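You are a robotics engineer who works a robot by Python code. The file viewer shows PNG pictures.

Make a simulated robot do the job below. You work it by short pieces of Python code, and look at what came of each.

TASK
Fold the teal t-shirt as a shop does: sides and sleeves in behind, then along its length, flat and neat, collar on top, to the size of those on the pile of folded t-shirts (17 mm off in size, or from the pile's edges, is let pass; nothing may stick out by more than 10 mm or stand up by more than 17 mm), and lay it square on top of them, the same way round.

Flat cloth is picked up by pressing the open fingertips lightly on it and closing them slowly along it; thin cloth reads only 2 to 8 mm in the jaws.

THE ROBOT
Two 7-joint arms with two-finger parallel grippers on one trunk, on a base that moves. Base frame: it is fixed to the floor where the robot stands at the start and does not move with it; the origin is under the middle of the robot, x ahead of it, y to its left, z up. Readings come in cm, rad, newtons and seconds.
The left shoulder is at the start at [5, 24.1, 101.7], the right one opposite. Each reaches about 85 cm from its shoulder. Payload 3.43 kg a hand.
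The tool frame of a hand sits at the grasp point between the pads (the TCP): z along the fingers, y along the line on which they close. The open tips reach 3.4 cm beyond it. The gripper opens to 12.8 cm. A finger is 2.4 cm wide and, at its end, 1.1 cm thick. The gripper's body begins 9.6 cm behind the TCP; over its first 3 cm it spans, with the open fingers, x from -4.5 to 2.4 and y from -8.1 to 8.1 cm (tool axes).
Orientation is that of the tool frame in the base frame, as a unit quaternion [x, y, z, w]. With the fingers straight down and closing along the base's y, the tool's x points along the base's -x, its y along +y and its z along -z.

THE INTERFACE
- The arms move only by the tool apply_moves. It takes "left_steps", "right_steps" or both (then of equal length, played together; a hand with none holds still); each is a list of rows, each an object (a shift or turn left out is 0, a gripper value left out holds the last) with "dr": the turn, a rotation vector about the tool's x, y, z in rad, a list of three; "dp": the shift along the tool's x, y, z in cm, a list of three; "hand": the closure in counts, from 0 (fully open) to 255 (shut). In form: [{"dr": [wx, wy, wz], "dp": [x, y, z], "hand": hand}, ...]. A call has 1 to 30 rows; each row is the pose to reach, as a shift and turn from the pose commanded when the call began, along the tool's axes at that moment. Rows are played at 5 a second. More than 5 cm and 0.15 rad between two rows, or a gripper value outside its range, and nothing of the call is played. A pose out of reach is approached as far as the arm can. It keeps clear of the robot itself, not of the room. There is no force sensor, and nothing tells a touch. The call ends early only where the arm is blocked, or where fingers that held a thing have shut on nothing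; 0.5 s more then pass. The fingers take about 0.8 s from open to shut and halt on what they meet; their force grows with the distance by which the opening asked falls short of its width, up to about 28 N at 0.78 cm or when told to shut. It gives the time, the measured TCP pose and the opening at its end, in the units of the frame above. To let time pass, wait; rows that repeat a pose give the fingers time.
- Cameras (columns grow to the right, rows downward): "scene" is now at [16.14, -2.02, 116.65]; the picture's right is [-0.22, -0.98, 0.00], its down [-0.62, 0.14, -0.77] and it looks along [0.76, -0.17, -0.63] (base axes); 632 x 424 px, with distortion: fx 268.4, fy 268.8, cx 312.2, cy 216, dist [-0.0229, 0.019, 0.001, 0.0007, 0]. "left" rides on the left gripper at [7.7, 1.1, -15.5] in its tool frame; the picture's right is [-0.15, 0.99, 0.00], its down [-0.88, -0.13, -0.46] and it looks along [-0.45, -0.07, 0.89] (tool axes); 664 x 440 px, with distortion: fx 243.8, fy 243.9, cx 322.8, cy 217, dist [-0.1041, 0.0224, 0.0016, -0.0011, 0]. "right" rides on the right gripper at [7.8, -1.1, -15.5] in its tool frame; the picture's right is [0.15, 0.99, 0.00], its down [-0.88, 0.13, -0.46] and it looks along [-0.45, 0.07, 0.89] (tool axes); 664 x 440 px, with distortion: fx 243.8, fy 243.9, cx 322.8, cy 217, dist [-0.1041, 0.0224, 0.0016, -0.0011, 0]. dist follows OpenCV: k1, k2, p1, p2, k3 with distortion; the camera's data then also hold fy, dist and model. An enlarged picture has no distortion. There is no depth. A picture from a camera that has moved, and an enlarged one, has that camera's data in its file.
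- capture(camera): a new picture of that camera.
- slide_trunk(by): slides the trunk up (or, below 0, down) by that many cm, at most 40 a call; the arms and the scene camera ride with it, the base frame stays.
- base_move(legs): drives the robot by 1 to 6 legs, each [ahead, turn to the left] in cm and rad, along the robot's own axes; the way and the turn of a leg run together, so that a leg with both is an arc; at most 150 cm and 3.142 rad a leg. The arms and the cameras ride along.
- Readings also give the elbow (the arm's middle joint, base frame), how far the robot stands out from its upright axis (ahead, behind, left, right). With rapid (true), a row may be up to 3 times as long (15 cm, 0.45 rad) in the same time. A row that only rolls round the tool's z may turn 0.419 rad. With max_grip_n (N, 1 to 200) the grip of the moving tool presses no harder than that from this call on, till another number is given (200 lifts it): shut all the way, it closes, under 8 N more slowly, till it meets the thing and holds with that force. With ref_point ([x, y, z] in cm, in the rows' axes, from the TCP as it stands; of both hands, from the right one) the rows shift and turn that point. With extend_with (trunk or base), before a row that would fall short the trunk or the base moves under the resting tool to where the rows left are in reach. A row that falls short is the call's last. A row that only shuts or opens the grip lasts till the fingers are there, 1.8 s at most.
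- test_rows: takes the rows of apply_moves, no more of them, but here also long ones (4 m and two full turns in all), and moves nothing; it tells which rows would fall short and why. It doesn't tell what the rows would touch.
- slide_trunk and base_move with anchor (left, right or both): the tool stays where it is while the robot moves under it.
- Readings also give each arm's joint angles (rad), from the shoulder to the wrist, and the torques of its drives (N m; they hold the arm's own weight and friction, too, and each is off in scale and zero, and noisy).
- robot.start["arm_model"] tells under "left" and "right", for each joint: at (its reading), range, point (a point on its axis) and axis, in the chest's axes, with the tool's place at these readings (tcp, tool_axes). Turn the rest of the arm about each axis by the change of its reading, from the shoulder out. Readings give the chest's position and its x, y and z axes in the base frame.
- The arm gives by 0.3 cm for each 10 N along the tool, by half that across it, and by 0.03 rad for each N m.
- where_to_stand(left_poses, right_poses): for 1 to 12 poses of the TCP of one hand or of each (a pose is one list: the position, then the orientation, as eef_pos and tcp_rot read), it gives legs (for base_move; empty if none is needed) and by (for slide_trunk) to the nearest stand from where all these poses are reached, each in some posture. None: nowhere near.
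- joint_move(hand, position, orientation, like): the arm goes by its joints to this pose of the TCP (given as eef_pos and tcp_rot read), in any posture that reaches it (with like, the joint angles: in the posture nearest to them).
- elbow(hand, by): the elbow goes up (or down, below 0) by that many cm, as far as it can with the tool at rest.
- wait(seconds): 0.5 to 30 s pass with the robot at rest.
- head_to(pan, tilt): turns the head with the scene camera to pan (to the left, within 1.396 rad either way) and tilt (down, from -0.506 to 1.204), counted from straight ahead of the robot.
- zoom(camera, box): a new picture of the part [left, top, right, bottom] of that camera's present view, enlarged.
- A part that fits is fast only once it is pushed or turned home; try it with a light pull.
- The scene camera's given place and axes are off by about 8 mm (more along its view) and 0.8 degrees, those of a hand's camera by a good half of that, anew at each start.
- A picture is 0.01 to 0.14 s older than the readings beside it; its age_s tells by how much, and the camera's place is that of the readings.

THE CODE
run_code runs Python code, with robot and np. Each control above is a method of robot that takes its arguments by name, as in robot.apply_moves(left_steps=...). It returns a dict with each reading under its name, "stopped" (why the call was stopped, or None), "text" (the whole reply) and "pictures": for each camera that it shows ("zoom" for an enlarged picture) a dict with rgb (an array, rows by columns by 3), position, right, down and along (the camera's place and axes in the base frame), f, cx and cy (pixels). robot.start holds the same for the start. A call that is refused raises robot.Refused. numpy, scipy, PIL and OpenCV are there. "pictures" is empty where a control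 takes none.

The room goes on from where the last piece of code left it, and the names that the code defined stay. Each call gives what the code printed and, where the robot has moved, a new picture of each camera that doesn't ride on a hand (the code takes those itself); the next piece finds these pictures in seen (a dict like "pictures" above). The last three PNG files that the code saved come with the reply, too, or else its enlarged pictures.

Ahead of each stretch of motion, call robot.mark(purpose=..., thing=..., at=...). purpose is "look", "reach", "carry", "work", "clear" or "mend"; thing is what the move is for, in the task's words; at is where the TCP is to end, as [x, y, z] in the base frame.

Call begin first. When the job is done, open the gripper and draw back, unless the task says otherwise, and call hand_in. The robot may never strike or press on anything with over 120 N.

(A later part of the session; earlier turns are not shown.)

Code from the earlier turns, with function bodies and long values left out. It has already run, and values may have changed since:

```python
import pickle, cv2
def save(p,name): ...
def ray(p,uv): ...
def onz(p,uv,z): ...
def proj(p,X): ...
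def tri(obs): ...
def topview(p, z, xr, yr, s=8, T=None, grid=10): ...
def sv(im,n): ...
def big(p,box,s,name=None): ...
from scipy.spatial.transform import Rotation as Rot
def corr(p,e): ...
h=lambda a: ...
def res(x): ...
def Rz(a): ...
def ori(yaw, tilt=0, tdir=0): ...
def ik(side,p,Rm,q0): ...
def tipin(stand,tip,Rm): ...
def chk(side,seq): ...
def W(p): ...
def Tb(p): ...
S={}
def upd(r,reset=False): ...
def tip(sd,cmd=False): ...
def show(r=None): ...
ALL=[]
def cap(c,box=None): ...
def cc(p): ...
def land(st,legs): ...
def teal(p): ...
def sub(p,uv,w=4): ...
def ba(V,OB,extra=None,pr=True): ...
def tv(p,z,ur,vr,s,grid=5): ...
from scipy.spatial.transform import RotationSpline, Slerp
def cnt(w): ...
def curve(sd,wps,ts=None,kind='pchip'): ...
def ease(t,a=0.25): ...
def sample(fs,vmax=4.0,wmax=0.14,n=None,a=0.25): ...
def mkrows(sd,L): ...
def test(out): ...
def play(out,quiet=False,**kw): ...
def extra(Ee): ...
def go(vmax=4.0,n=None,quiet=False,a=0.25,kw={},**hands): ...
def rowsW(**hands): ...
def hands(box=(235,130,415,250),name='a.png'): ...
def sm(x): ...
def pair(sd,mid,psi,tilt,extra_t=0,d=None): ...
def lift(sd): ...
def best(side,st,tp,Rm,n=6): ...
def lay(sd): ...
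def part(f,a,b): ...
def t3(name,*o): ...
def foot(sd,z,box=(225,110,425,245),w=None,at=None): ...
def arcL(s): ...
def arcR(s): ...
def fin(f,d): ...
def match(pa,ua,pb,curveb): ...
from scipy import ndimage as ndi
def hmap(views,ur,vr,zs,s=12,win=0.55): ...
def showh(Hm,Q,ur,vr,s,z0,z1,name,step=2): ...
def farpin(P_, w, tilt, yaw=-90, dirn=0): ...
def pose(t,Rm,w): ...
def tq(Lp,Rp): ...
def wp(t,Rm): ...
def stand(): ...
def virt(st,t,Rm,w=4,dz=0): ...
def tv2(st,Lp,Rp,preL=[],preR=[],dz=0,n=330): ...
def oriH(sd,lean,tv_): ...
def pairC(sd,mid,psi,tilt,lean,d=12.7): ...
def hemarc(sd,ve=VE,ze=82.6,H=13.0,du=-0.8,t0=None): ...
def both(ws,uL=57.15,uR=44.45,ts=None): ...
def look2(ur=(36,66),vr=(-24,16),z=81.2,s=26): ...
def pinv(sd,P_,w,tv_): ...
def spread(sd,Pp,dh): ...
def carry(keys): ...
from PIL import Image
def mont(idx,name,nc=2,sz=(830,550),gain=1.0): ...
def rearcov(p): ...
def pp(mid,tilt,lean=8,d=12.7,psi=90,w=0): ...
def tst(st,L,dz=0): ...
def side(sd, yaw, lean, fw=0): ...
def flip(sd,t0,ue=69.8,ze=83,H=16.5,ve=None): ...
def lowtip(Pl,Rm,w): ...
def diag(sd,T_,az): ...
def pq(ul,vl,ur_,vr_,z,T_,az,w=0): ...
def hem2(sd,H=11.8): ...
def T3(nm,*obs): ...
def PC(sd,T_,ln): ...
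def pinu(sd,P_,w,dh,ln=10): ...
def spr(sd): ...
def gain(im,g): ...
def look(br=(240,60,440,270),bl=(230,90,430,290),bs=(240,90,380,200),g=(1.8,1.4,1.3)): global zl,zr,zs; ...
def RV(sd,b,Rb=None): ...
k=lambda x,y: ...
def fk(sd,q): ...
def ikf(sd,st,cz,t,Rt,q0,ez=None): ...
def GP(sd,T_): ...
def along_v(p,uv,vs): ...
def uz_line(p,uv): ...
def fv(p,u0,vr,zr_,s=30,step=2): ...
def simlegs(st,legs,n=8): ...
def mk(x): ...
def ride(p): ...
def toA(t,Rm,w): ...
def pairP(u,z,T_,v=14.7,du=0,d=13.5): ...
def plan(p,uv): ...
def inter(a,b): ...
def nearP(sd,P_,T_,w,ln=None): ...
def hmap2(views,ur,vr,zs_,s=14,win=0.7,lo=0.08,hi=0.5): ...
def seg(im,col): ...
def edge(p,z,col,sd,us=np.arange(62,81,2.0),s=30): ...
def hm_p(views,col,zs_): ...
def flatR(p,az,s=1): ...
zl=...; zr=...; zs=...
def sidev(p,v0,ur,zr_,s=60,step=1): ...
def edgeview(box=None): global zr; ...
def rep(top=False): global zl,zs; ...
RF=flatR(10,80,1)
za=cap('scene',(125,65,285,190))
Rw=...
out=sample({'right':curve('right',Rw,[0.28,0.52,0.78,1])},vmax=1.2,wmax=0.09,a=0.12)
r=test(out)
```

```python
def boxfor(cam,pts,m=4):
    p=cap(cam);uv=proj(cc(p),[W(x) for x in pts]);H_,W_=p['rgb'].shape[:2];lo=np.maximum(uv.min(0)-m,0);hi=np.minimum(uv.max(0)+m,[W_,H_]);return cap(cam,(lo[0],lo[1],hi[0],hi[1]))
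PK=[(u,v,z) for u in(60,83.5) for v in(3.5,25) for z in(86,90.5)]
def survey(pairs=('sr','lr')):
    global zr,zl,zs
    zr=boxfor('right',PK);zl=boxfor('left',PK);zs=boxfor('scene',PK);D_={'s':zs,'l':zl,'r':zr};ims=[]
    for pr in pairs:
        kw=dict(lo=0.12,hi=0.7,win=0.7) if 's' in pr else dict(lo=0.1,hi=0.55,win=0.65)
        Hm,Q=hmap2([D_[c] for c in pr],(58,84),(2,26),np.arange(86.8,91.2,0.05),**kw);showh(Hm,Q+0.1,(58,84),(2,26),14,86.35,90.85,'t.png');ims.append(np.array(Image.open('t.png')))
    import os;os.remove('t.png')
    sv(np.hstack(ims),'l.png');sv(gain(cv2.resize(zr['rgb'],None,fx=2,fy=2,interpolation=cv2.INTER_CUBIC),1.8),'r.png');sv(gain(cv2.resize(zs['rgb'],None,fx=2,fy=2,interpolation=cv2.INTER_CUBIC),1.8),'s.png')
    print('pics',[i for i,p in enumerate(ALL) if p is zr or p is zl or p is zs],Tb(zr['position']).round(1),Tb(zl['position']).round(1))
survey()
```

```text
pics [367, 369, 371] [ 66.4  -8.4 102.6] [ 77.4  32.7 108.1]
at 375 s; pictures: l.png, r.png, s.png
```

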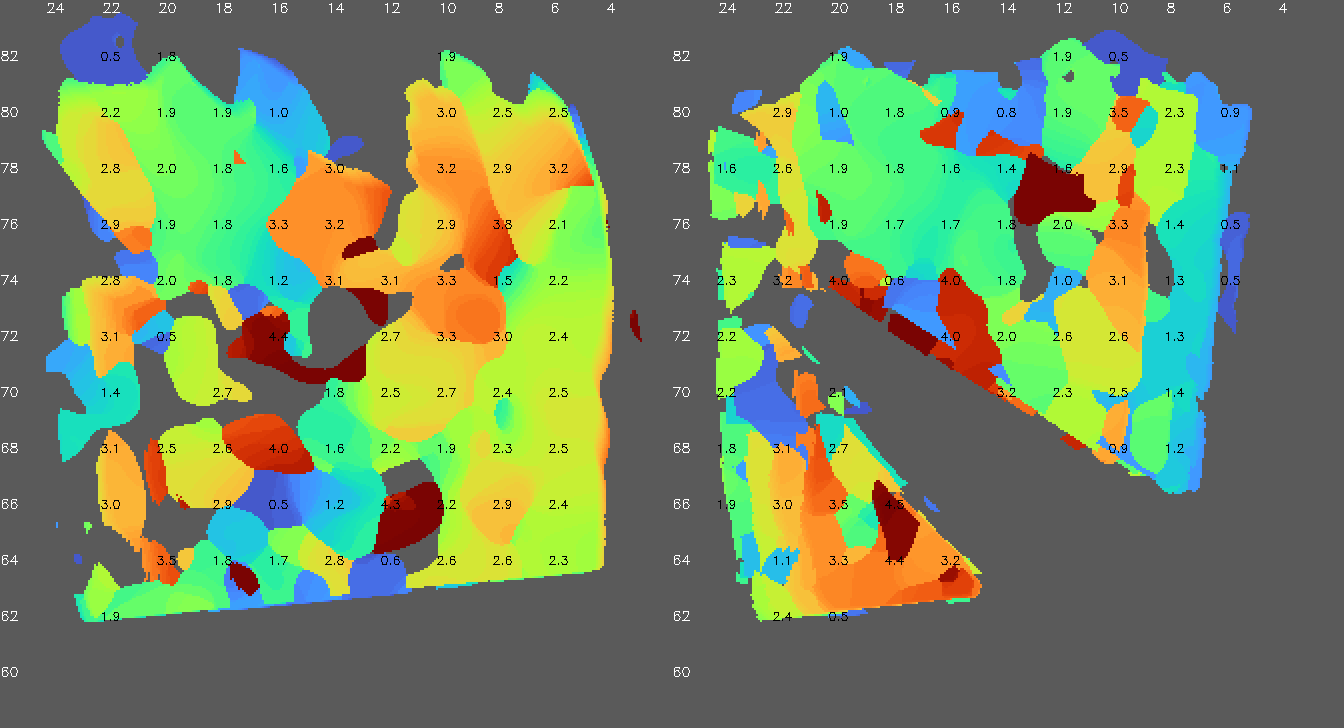

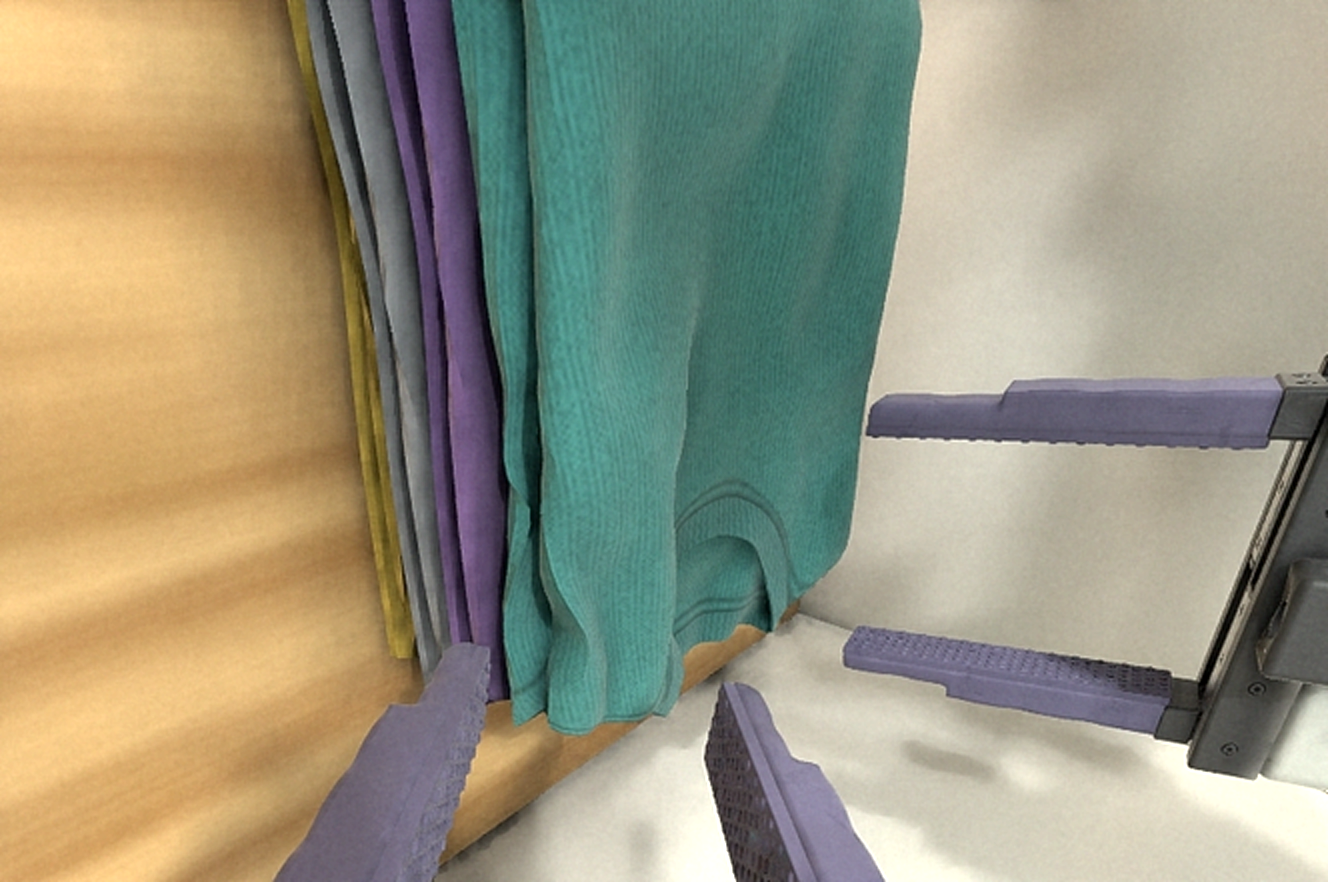

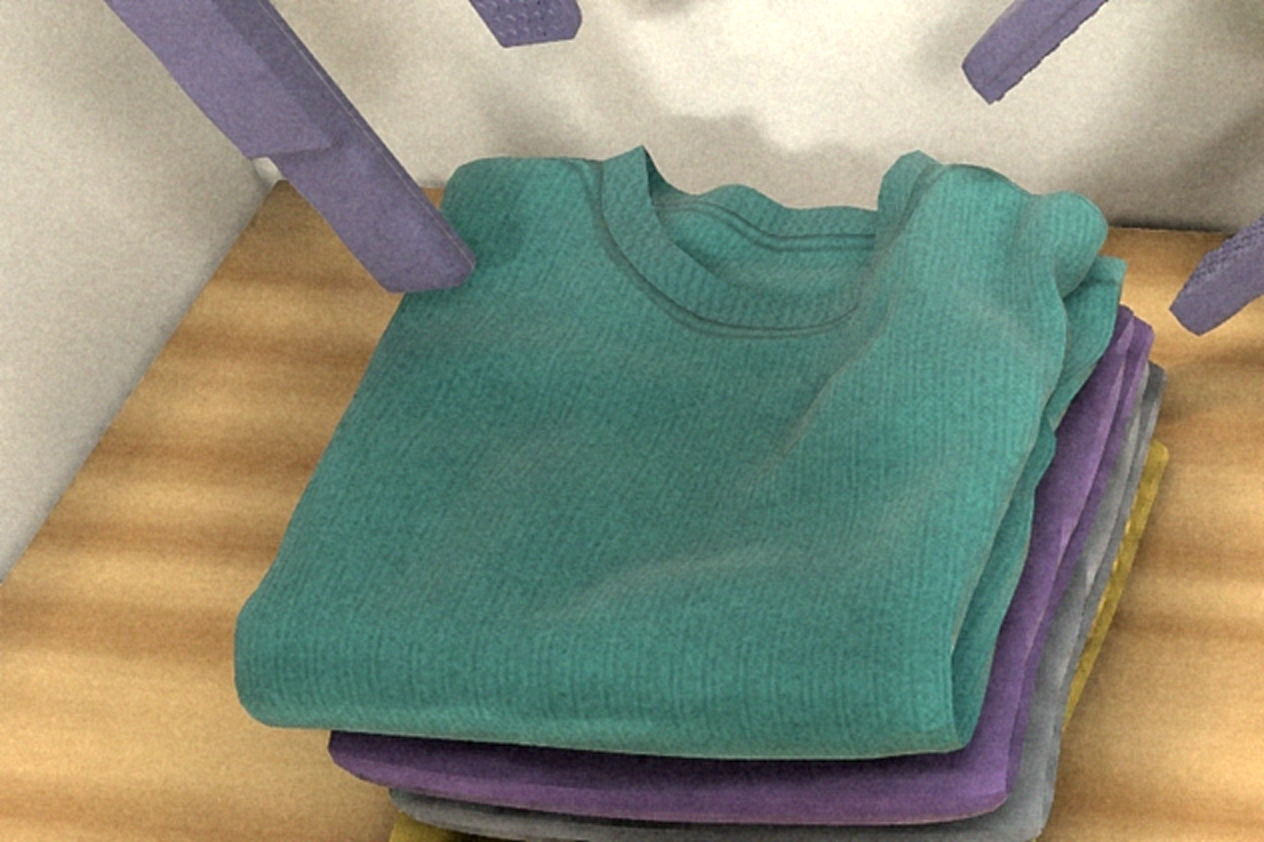

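```python
RLp=PC('left',0,8);RRp=PC('right',0,85)
def rside(u,v,z,w,Rm=None):   # lower side edge of the finger tips at z
    Rm=RRp if Rm is None else Rm;x=Rm[:,0]*np.sign(Rm[2,0]);return np.array([u,v,z])+1.2*x,Rm,w
sl=Slerp([0,1],Rot.from_matrix([S['cright'][1],RRp]))
Rw=[((76.8,4.5,94.2),sl(0.25).as_matrix(),5.5),((75.8,7.5,94.5),sl(0.7).as_matrix(),4.6),rside(75.2,11.2,91.2,4.2),rside(75.2,11.3,87.95,4.2)]
Lw=[((77.3,21.8,91.2),PC('left',4,10),6.5),((76,22.1,91.3),PC('left',1.5,9),4.2),((75.2,22.3,90.6),RLp,3.3),((75.2,22.3,87.95),RLp,3.3)]
ts=[0.2,0.5,0.75,1]
out=sample({'left':curve('left',Lw,ts),'right':curve('right',Rw,ts)},vmax=1.8,wmax=0.14,a=0.2)
for sd in out:out[sd]+=[out[sd][-1]]*3
r=test(out)
if 'every row' in r['text']:
    robot.mark(purpose='work',thing='side folds of the teal t-shirt',at=list(W(out['left'][-1][0])))
    play(out);look(br=(100,60,560,330),bl=(130,130,470,310),bs=(125,55,285,190),g=(1.7,1.7,1.8))
```

```text
TEST 25 rows: every row is in reach
t 379.8 stopped None stand [ 16.07 -11.78] 4.7 chest z 110.98 out [69.0, 28.0, 44.0, 30.0]
  left tip [75.12 22.29 87.96] cmd [75.2  22.3  87.95] w 3.29 elb [ 45.41  28.69 111.1 ] q [ 1.56  0.53 -1.37  0.78  1.57 -1.68 -1.4 ] tq [15.79  0.52  4.67  0.83  0.11  0.02  0.01]
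  right tip [75.19 11.36 89.2 ] cmd [75.2  11.4  89.15] w 4.06 elb [ 49.02 -29.74  95.5 ] q [ 1.   -0.08 -0.73  0.6  -1.07  1.03 -1.61] tq [15.04 -3.57  2.52  4.71  0.81  0.09 -0.02]
pics 372 373 374
at 380 s; pictures: scene, r.png, l.png, s.png
```

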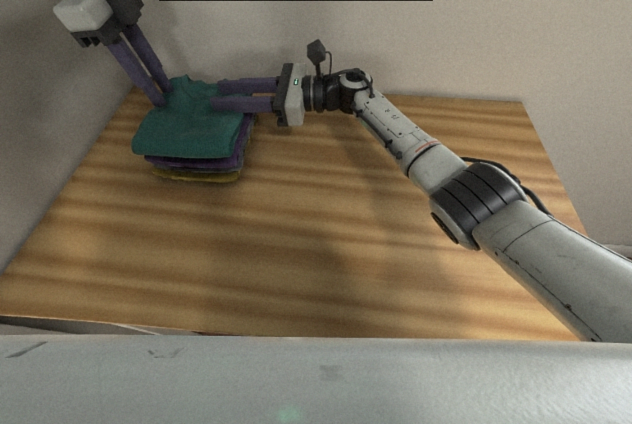

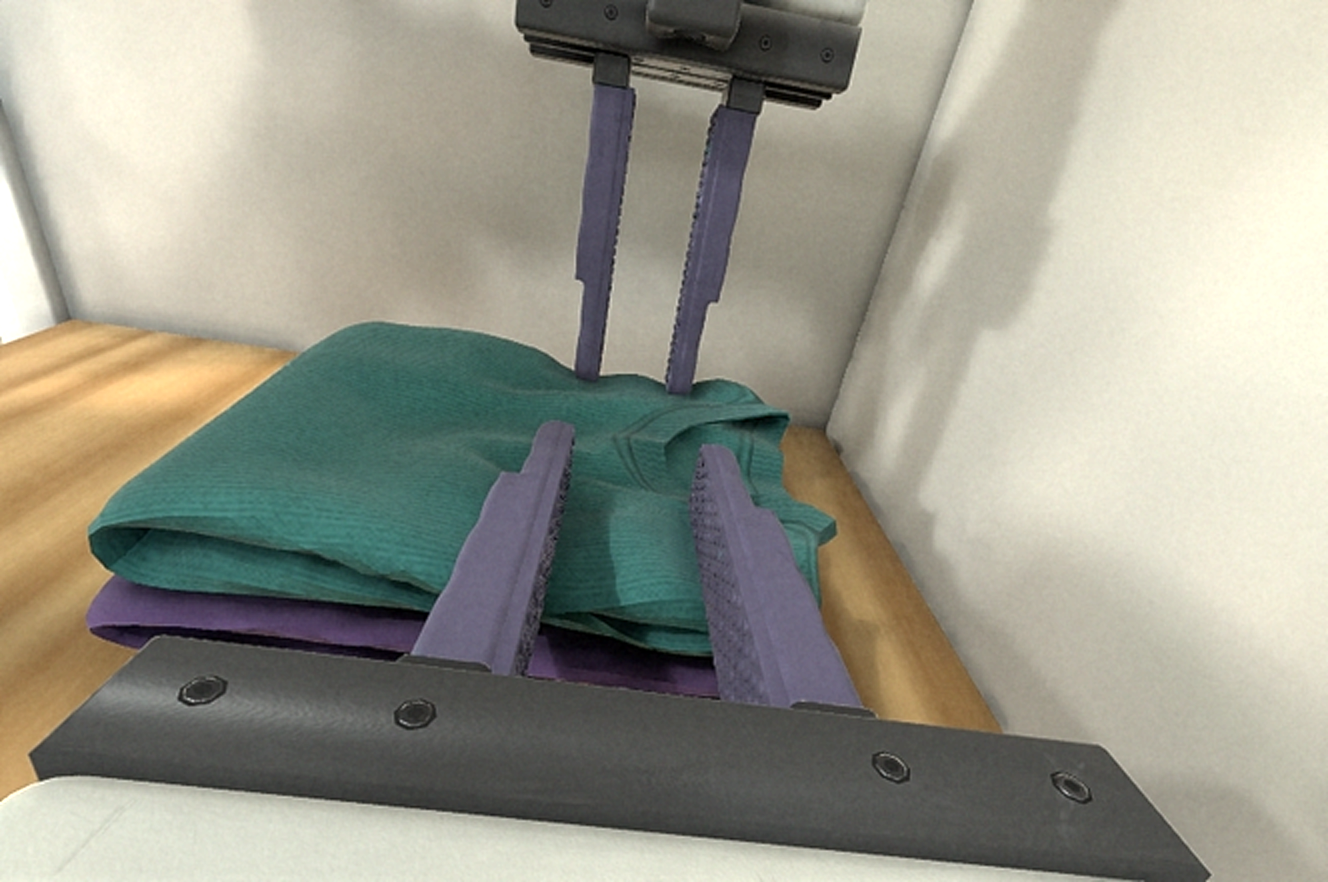

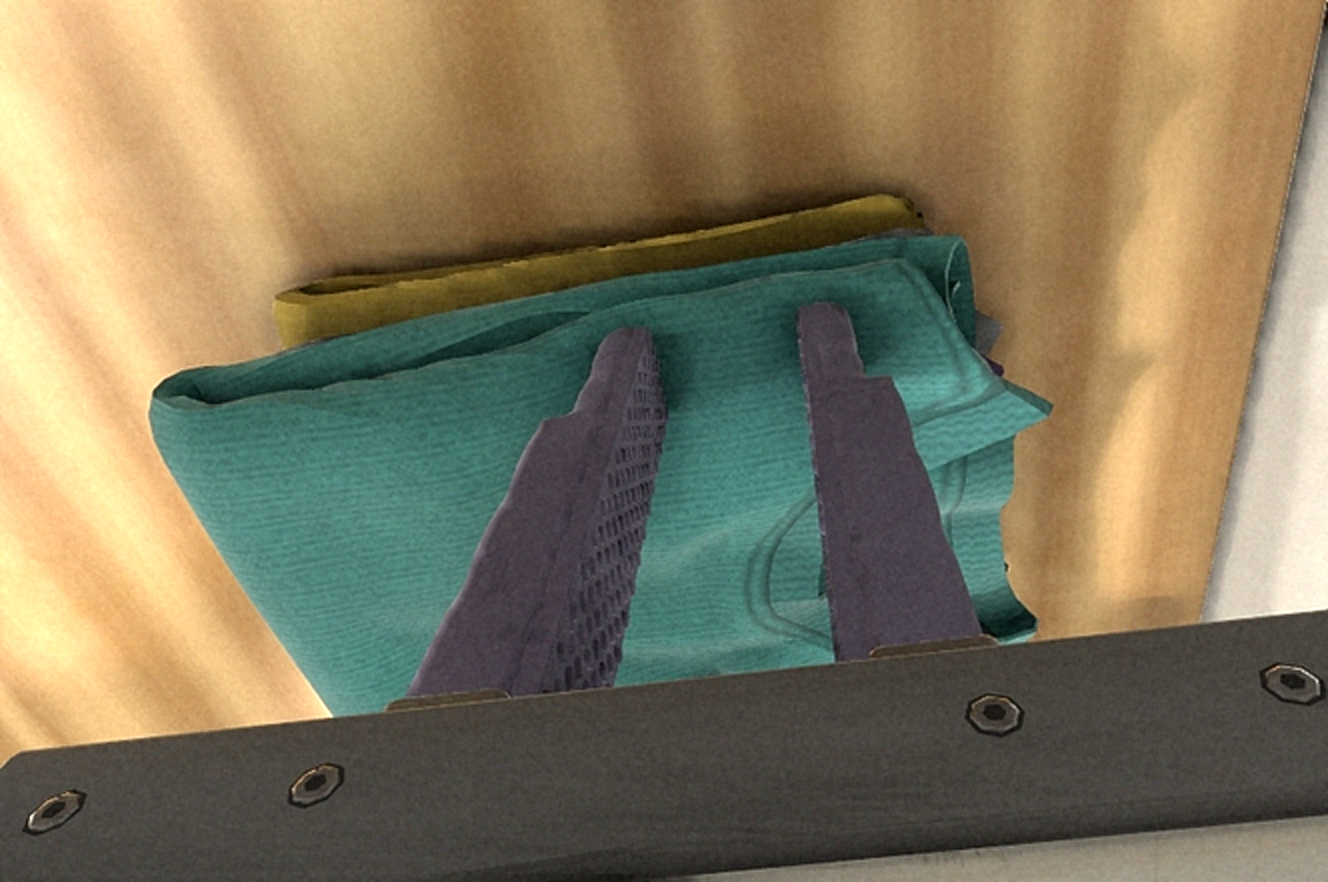

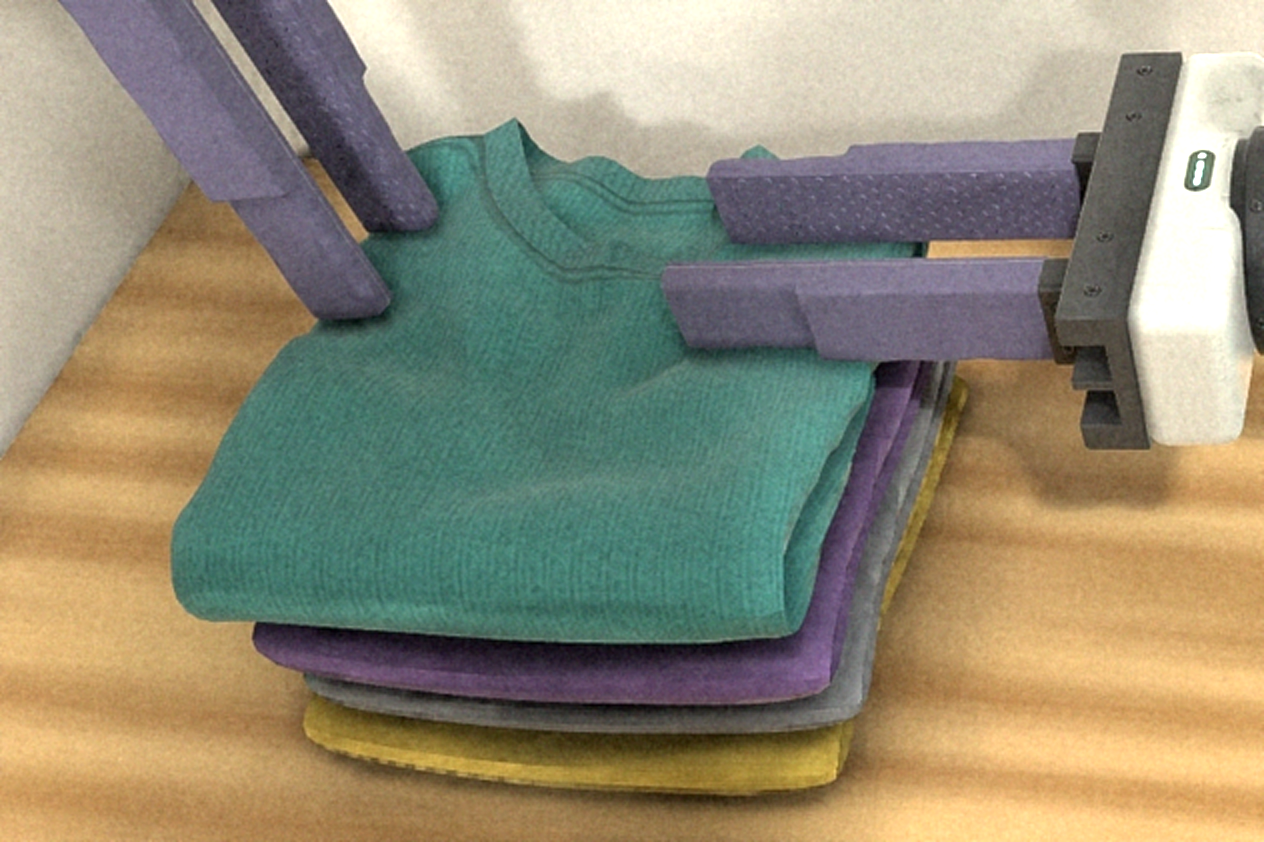

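```python
out=sample({sd:curve(sd,[(tip(sd,1)+[0,0,3.6],None,None)]) for sd in('left','right')},vmax=1.0)
play(out);survey(('sl','sr','lr'))
print('left edge',edge(zl,87.1,'teal','L'));print('right edge',edge(zs,87.0,'teal','R'))
```

```text
t 384.8 stopped None stand [ 16.07 -11.78] 4.7 chest z 110.98 out [69.0, 28.0, 44.0, 30.0]
  left tip [75.13 22.28 91.54] cmd [75.2  22.3  91.55] w 3.29 elb [ 45.66  28.26 112.8 ] q [ 1.62  0.51 -1.35  0.74  1.56 -1.74 -1.4 ] tq [15.94 -0.64  4.39  0.94  0.14  0.04  0.02]
  right tip [75.23 11.37 92.81] cmd [75.2  11.4  92.75] w 4.06 elb [ 49.55 -31.05  95.9 ] q [ 1.01 -0.03 -0.75  0.73 -1.09  1.   -1.48] tq [14.94 -3.26  3.45  4.75  1.03  0.1  -0.04]
pics [376, 378, 380] [ 74.2  -6.9 102.1] [ 76.3  32.6 109.3]
left edge [23.43 23.53 23.77 23.93 24.03 24.17 24.23 24.33 24.43 24.3 ]
right edge [ 5.2   5.37  5.33  5.33  5.33  5.27  5.37  4.83  4.97 15.57]
at 385 s; pictures: scene, r.png, s.png
```

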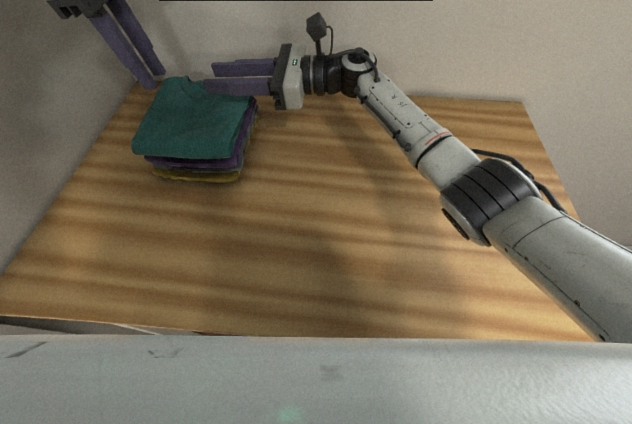

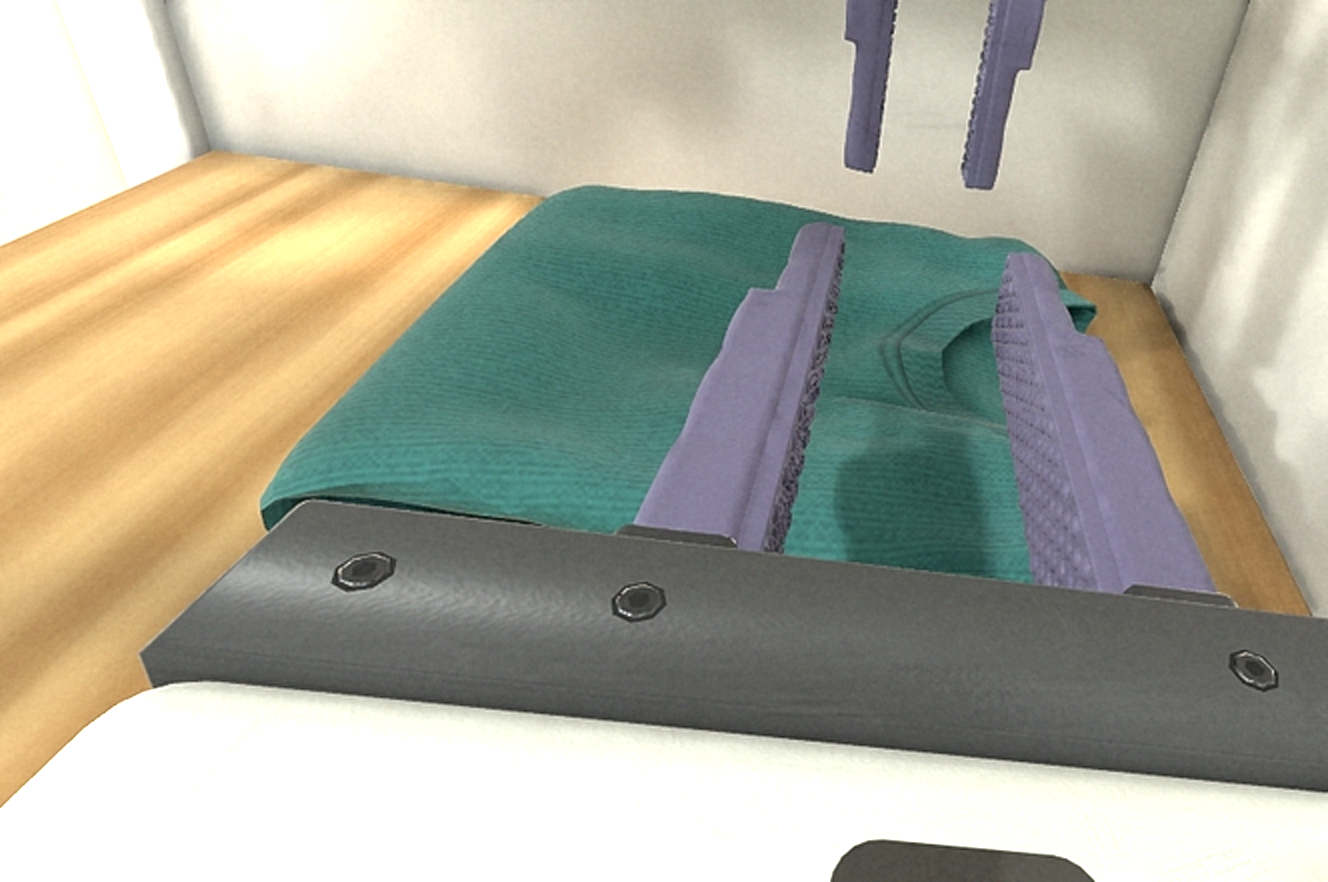

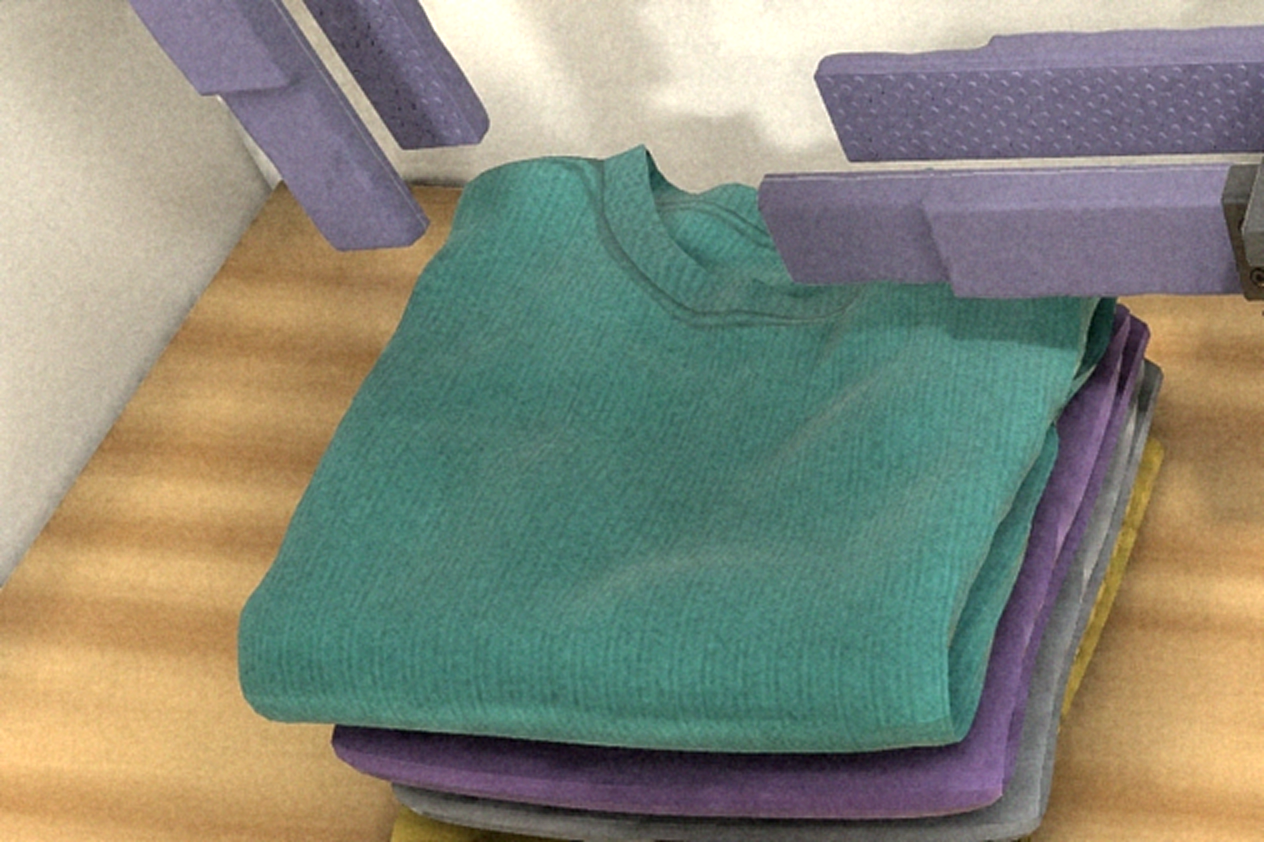

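```python
def topsil(p,v0,us=np.arange(62,81,2.0),z0=86.35):
    out=[];m=ndi.binary_opening(seg(p['rgb'],'teal'),iterations=1)
    for u in us:
        zz=np.arange(92,86,-0.03);uv=proj(cc(p),[W((u,v0,z)) for z in zz]);ok=(uv[:,0]>=0)&(uv[:,0]<m.shape[1]-1)&(uv[:,1]>=0)&(uv[:,1]<m.shape[0]-1)
        hit=np.zeros(len(zz),bool);hit[ok]=m[np.round(uv[ok,1]).astype(int),np.round(uv[ok,0]).astype(int)]
        out.append(zz[hit.argmax()]-z0 if hit.any() else np.nan)
    return np.array(out).round(2)
print('before',topsil(ALL[339],22.3));print('before',topsil(ALL[367],22.3));print('pressed',topsil(ALL[372],22.3));print('now   ',topsil(zr,22.3))
sv(np.array(Image.open('l.png')),'l2.png')
```

```text
before [2.38 2.83 2.98 3.16 3.19 2.98 2.86 3.16 3.25 2.95]
before [2.47 2.77 2.98 3.13 3.13 3.13 3.22 3.4  3.55 3.1 ]
pressed [2.41 2.74 2.86 2.89 2.62 1.84 1.72 1.93 1.51 2.47]
now    [2.44 2.83 3.07 3.13 3.19 2.98 2.98 3.01 2.89 2.95]
at 385 s; pictures: none, as the robot has not moved
```

View /tmp

```text
4.0K	/tmp
```

```python
show()
survey()
import os; print(os.getcwd())
```

```text
t 384.8 stopped None stand [ 16.07 -11.78] 4.7 chest z 110.98 out [69.0, 28.0, 44.0, 30.0]
  left tip [75.13 22.28 91.54] cmd [75.2  22.3  91.55] w 3.29 elb [ 45.66  28.26 112.8 ] q [ 1.62  0.51 -1.35  0.74  1.56 -1.74 -1.4 ] tq [15.94 -0.64  4.39  0.94  0.14  0.04  0.02]
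  right tip [75.23 11.37 92.81] cmd [75.2  11.4  92.75] w 4.06 elb [ 49.55 -31.05  95.9 ] q [ 1.01 -0.03 -0.75  0.73 -1.09  1.   -1.48] tq [14.94 -3.26  3.45  4.75  1.03  0.1  -0.04]
pics [382, 384, 386] [ 74.2  -6.9 102.1] [ 76.3  32.6 109.3]
/workdir/runs/start0
at 385 s; pictures: l.png, r.png, s.png
```

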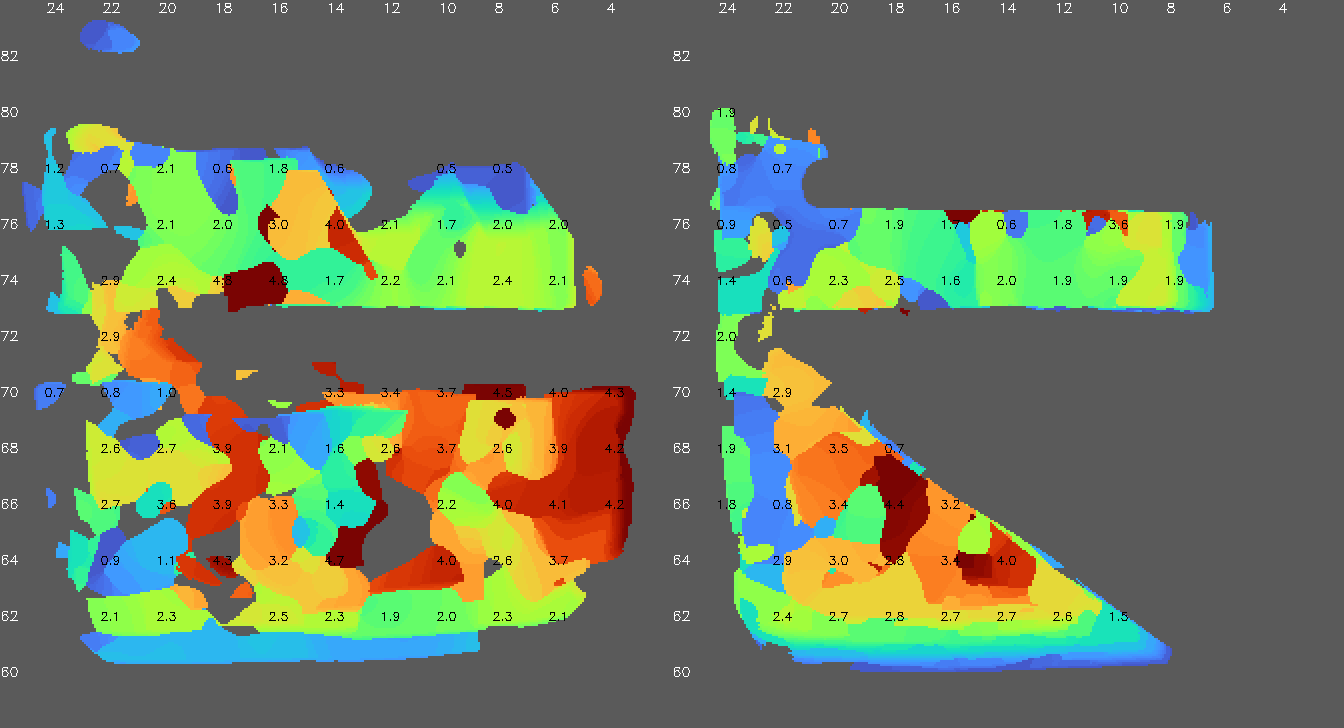

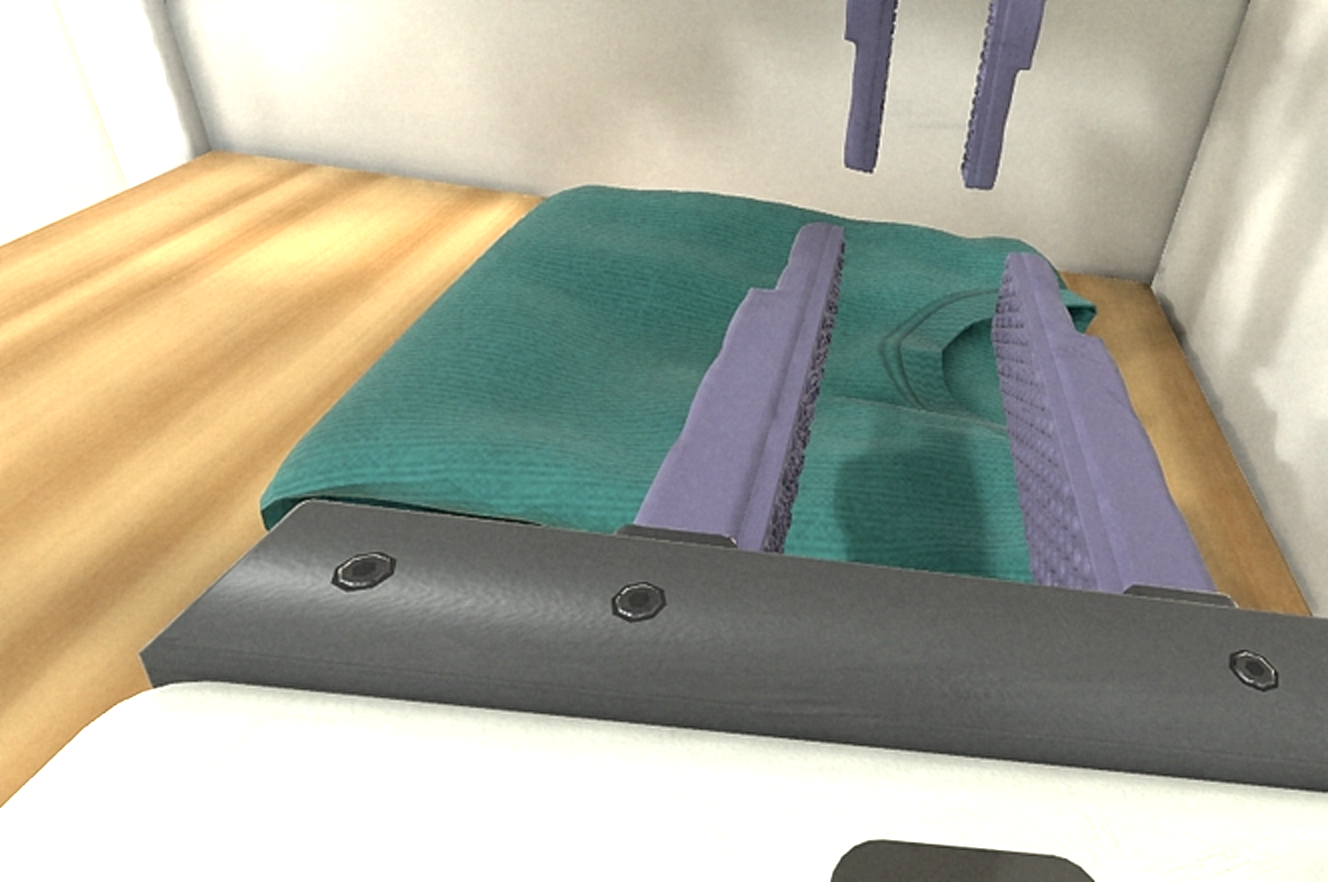

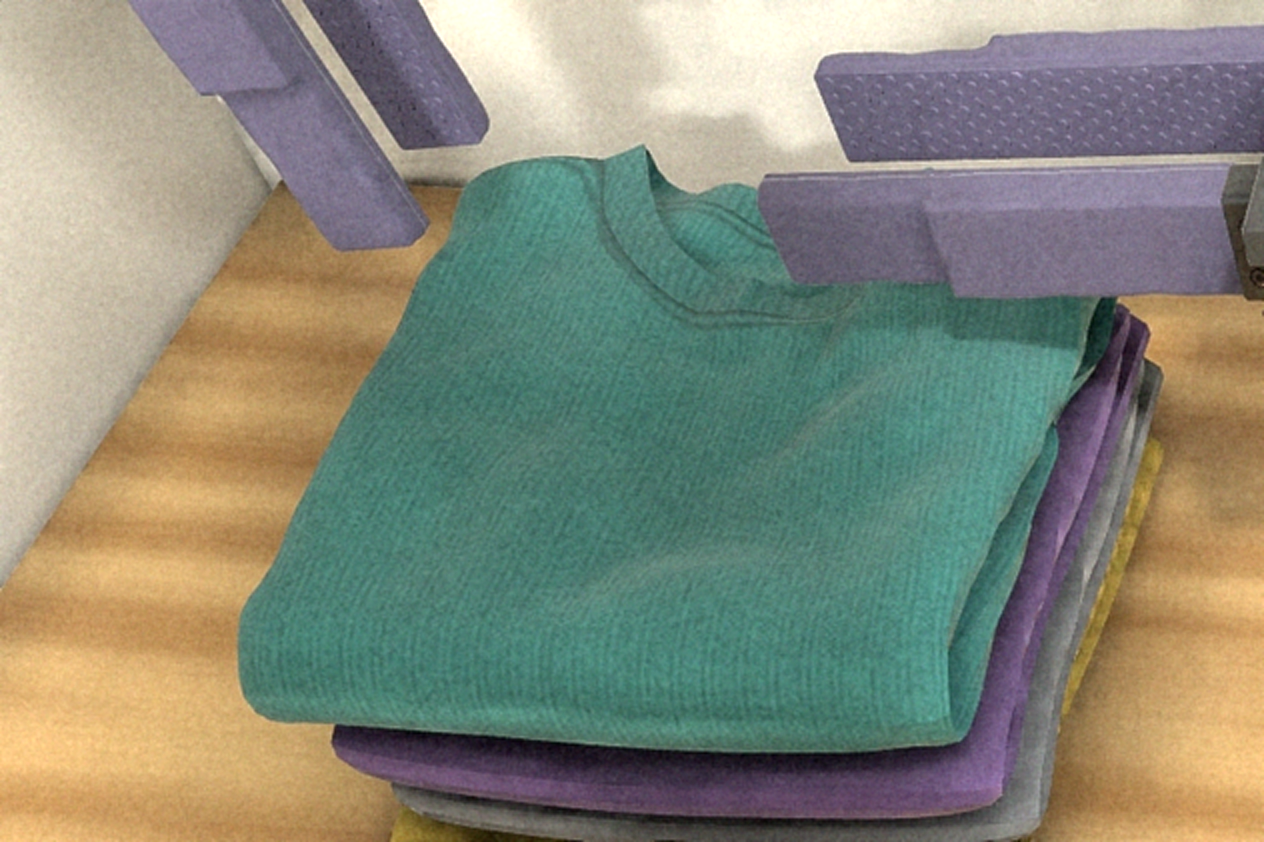

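```python
sv(gain(cv2.resize(zl['rgb'],None,fx=2,fy=2,interpolation=cv2.INTER_CUBIC),1.5),'l.png')
pl=cap('left');sv(gain(cv2.resize(pl['rgb'],None,fx=2,fy=2,interpolation=cv2.INTER_CUBIC),1.3),'r.png')
ps=cap('scene');sv(gain(cv2.resize(ps['rgb'],None,fx=2,fy=2,interpolation=cv2.INTER_CUBIC),1.3),'s.png')
```

```text
at 385 s; pictures: l.png, r.png, s.png
```

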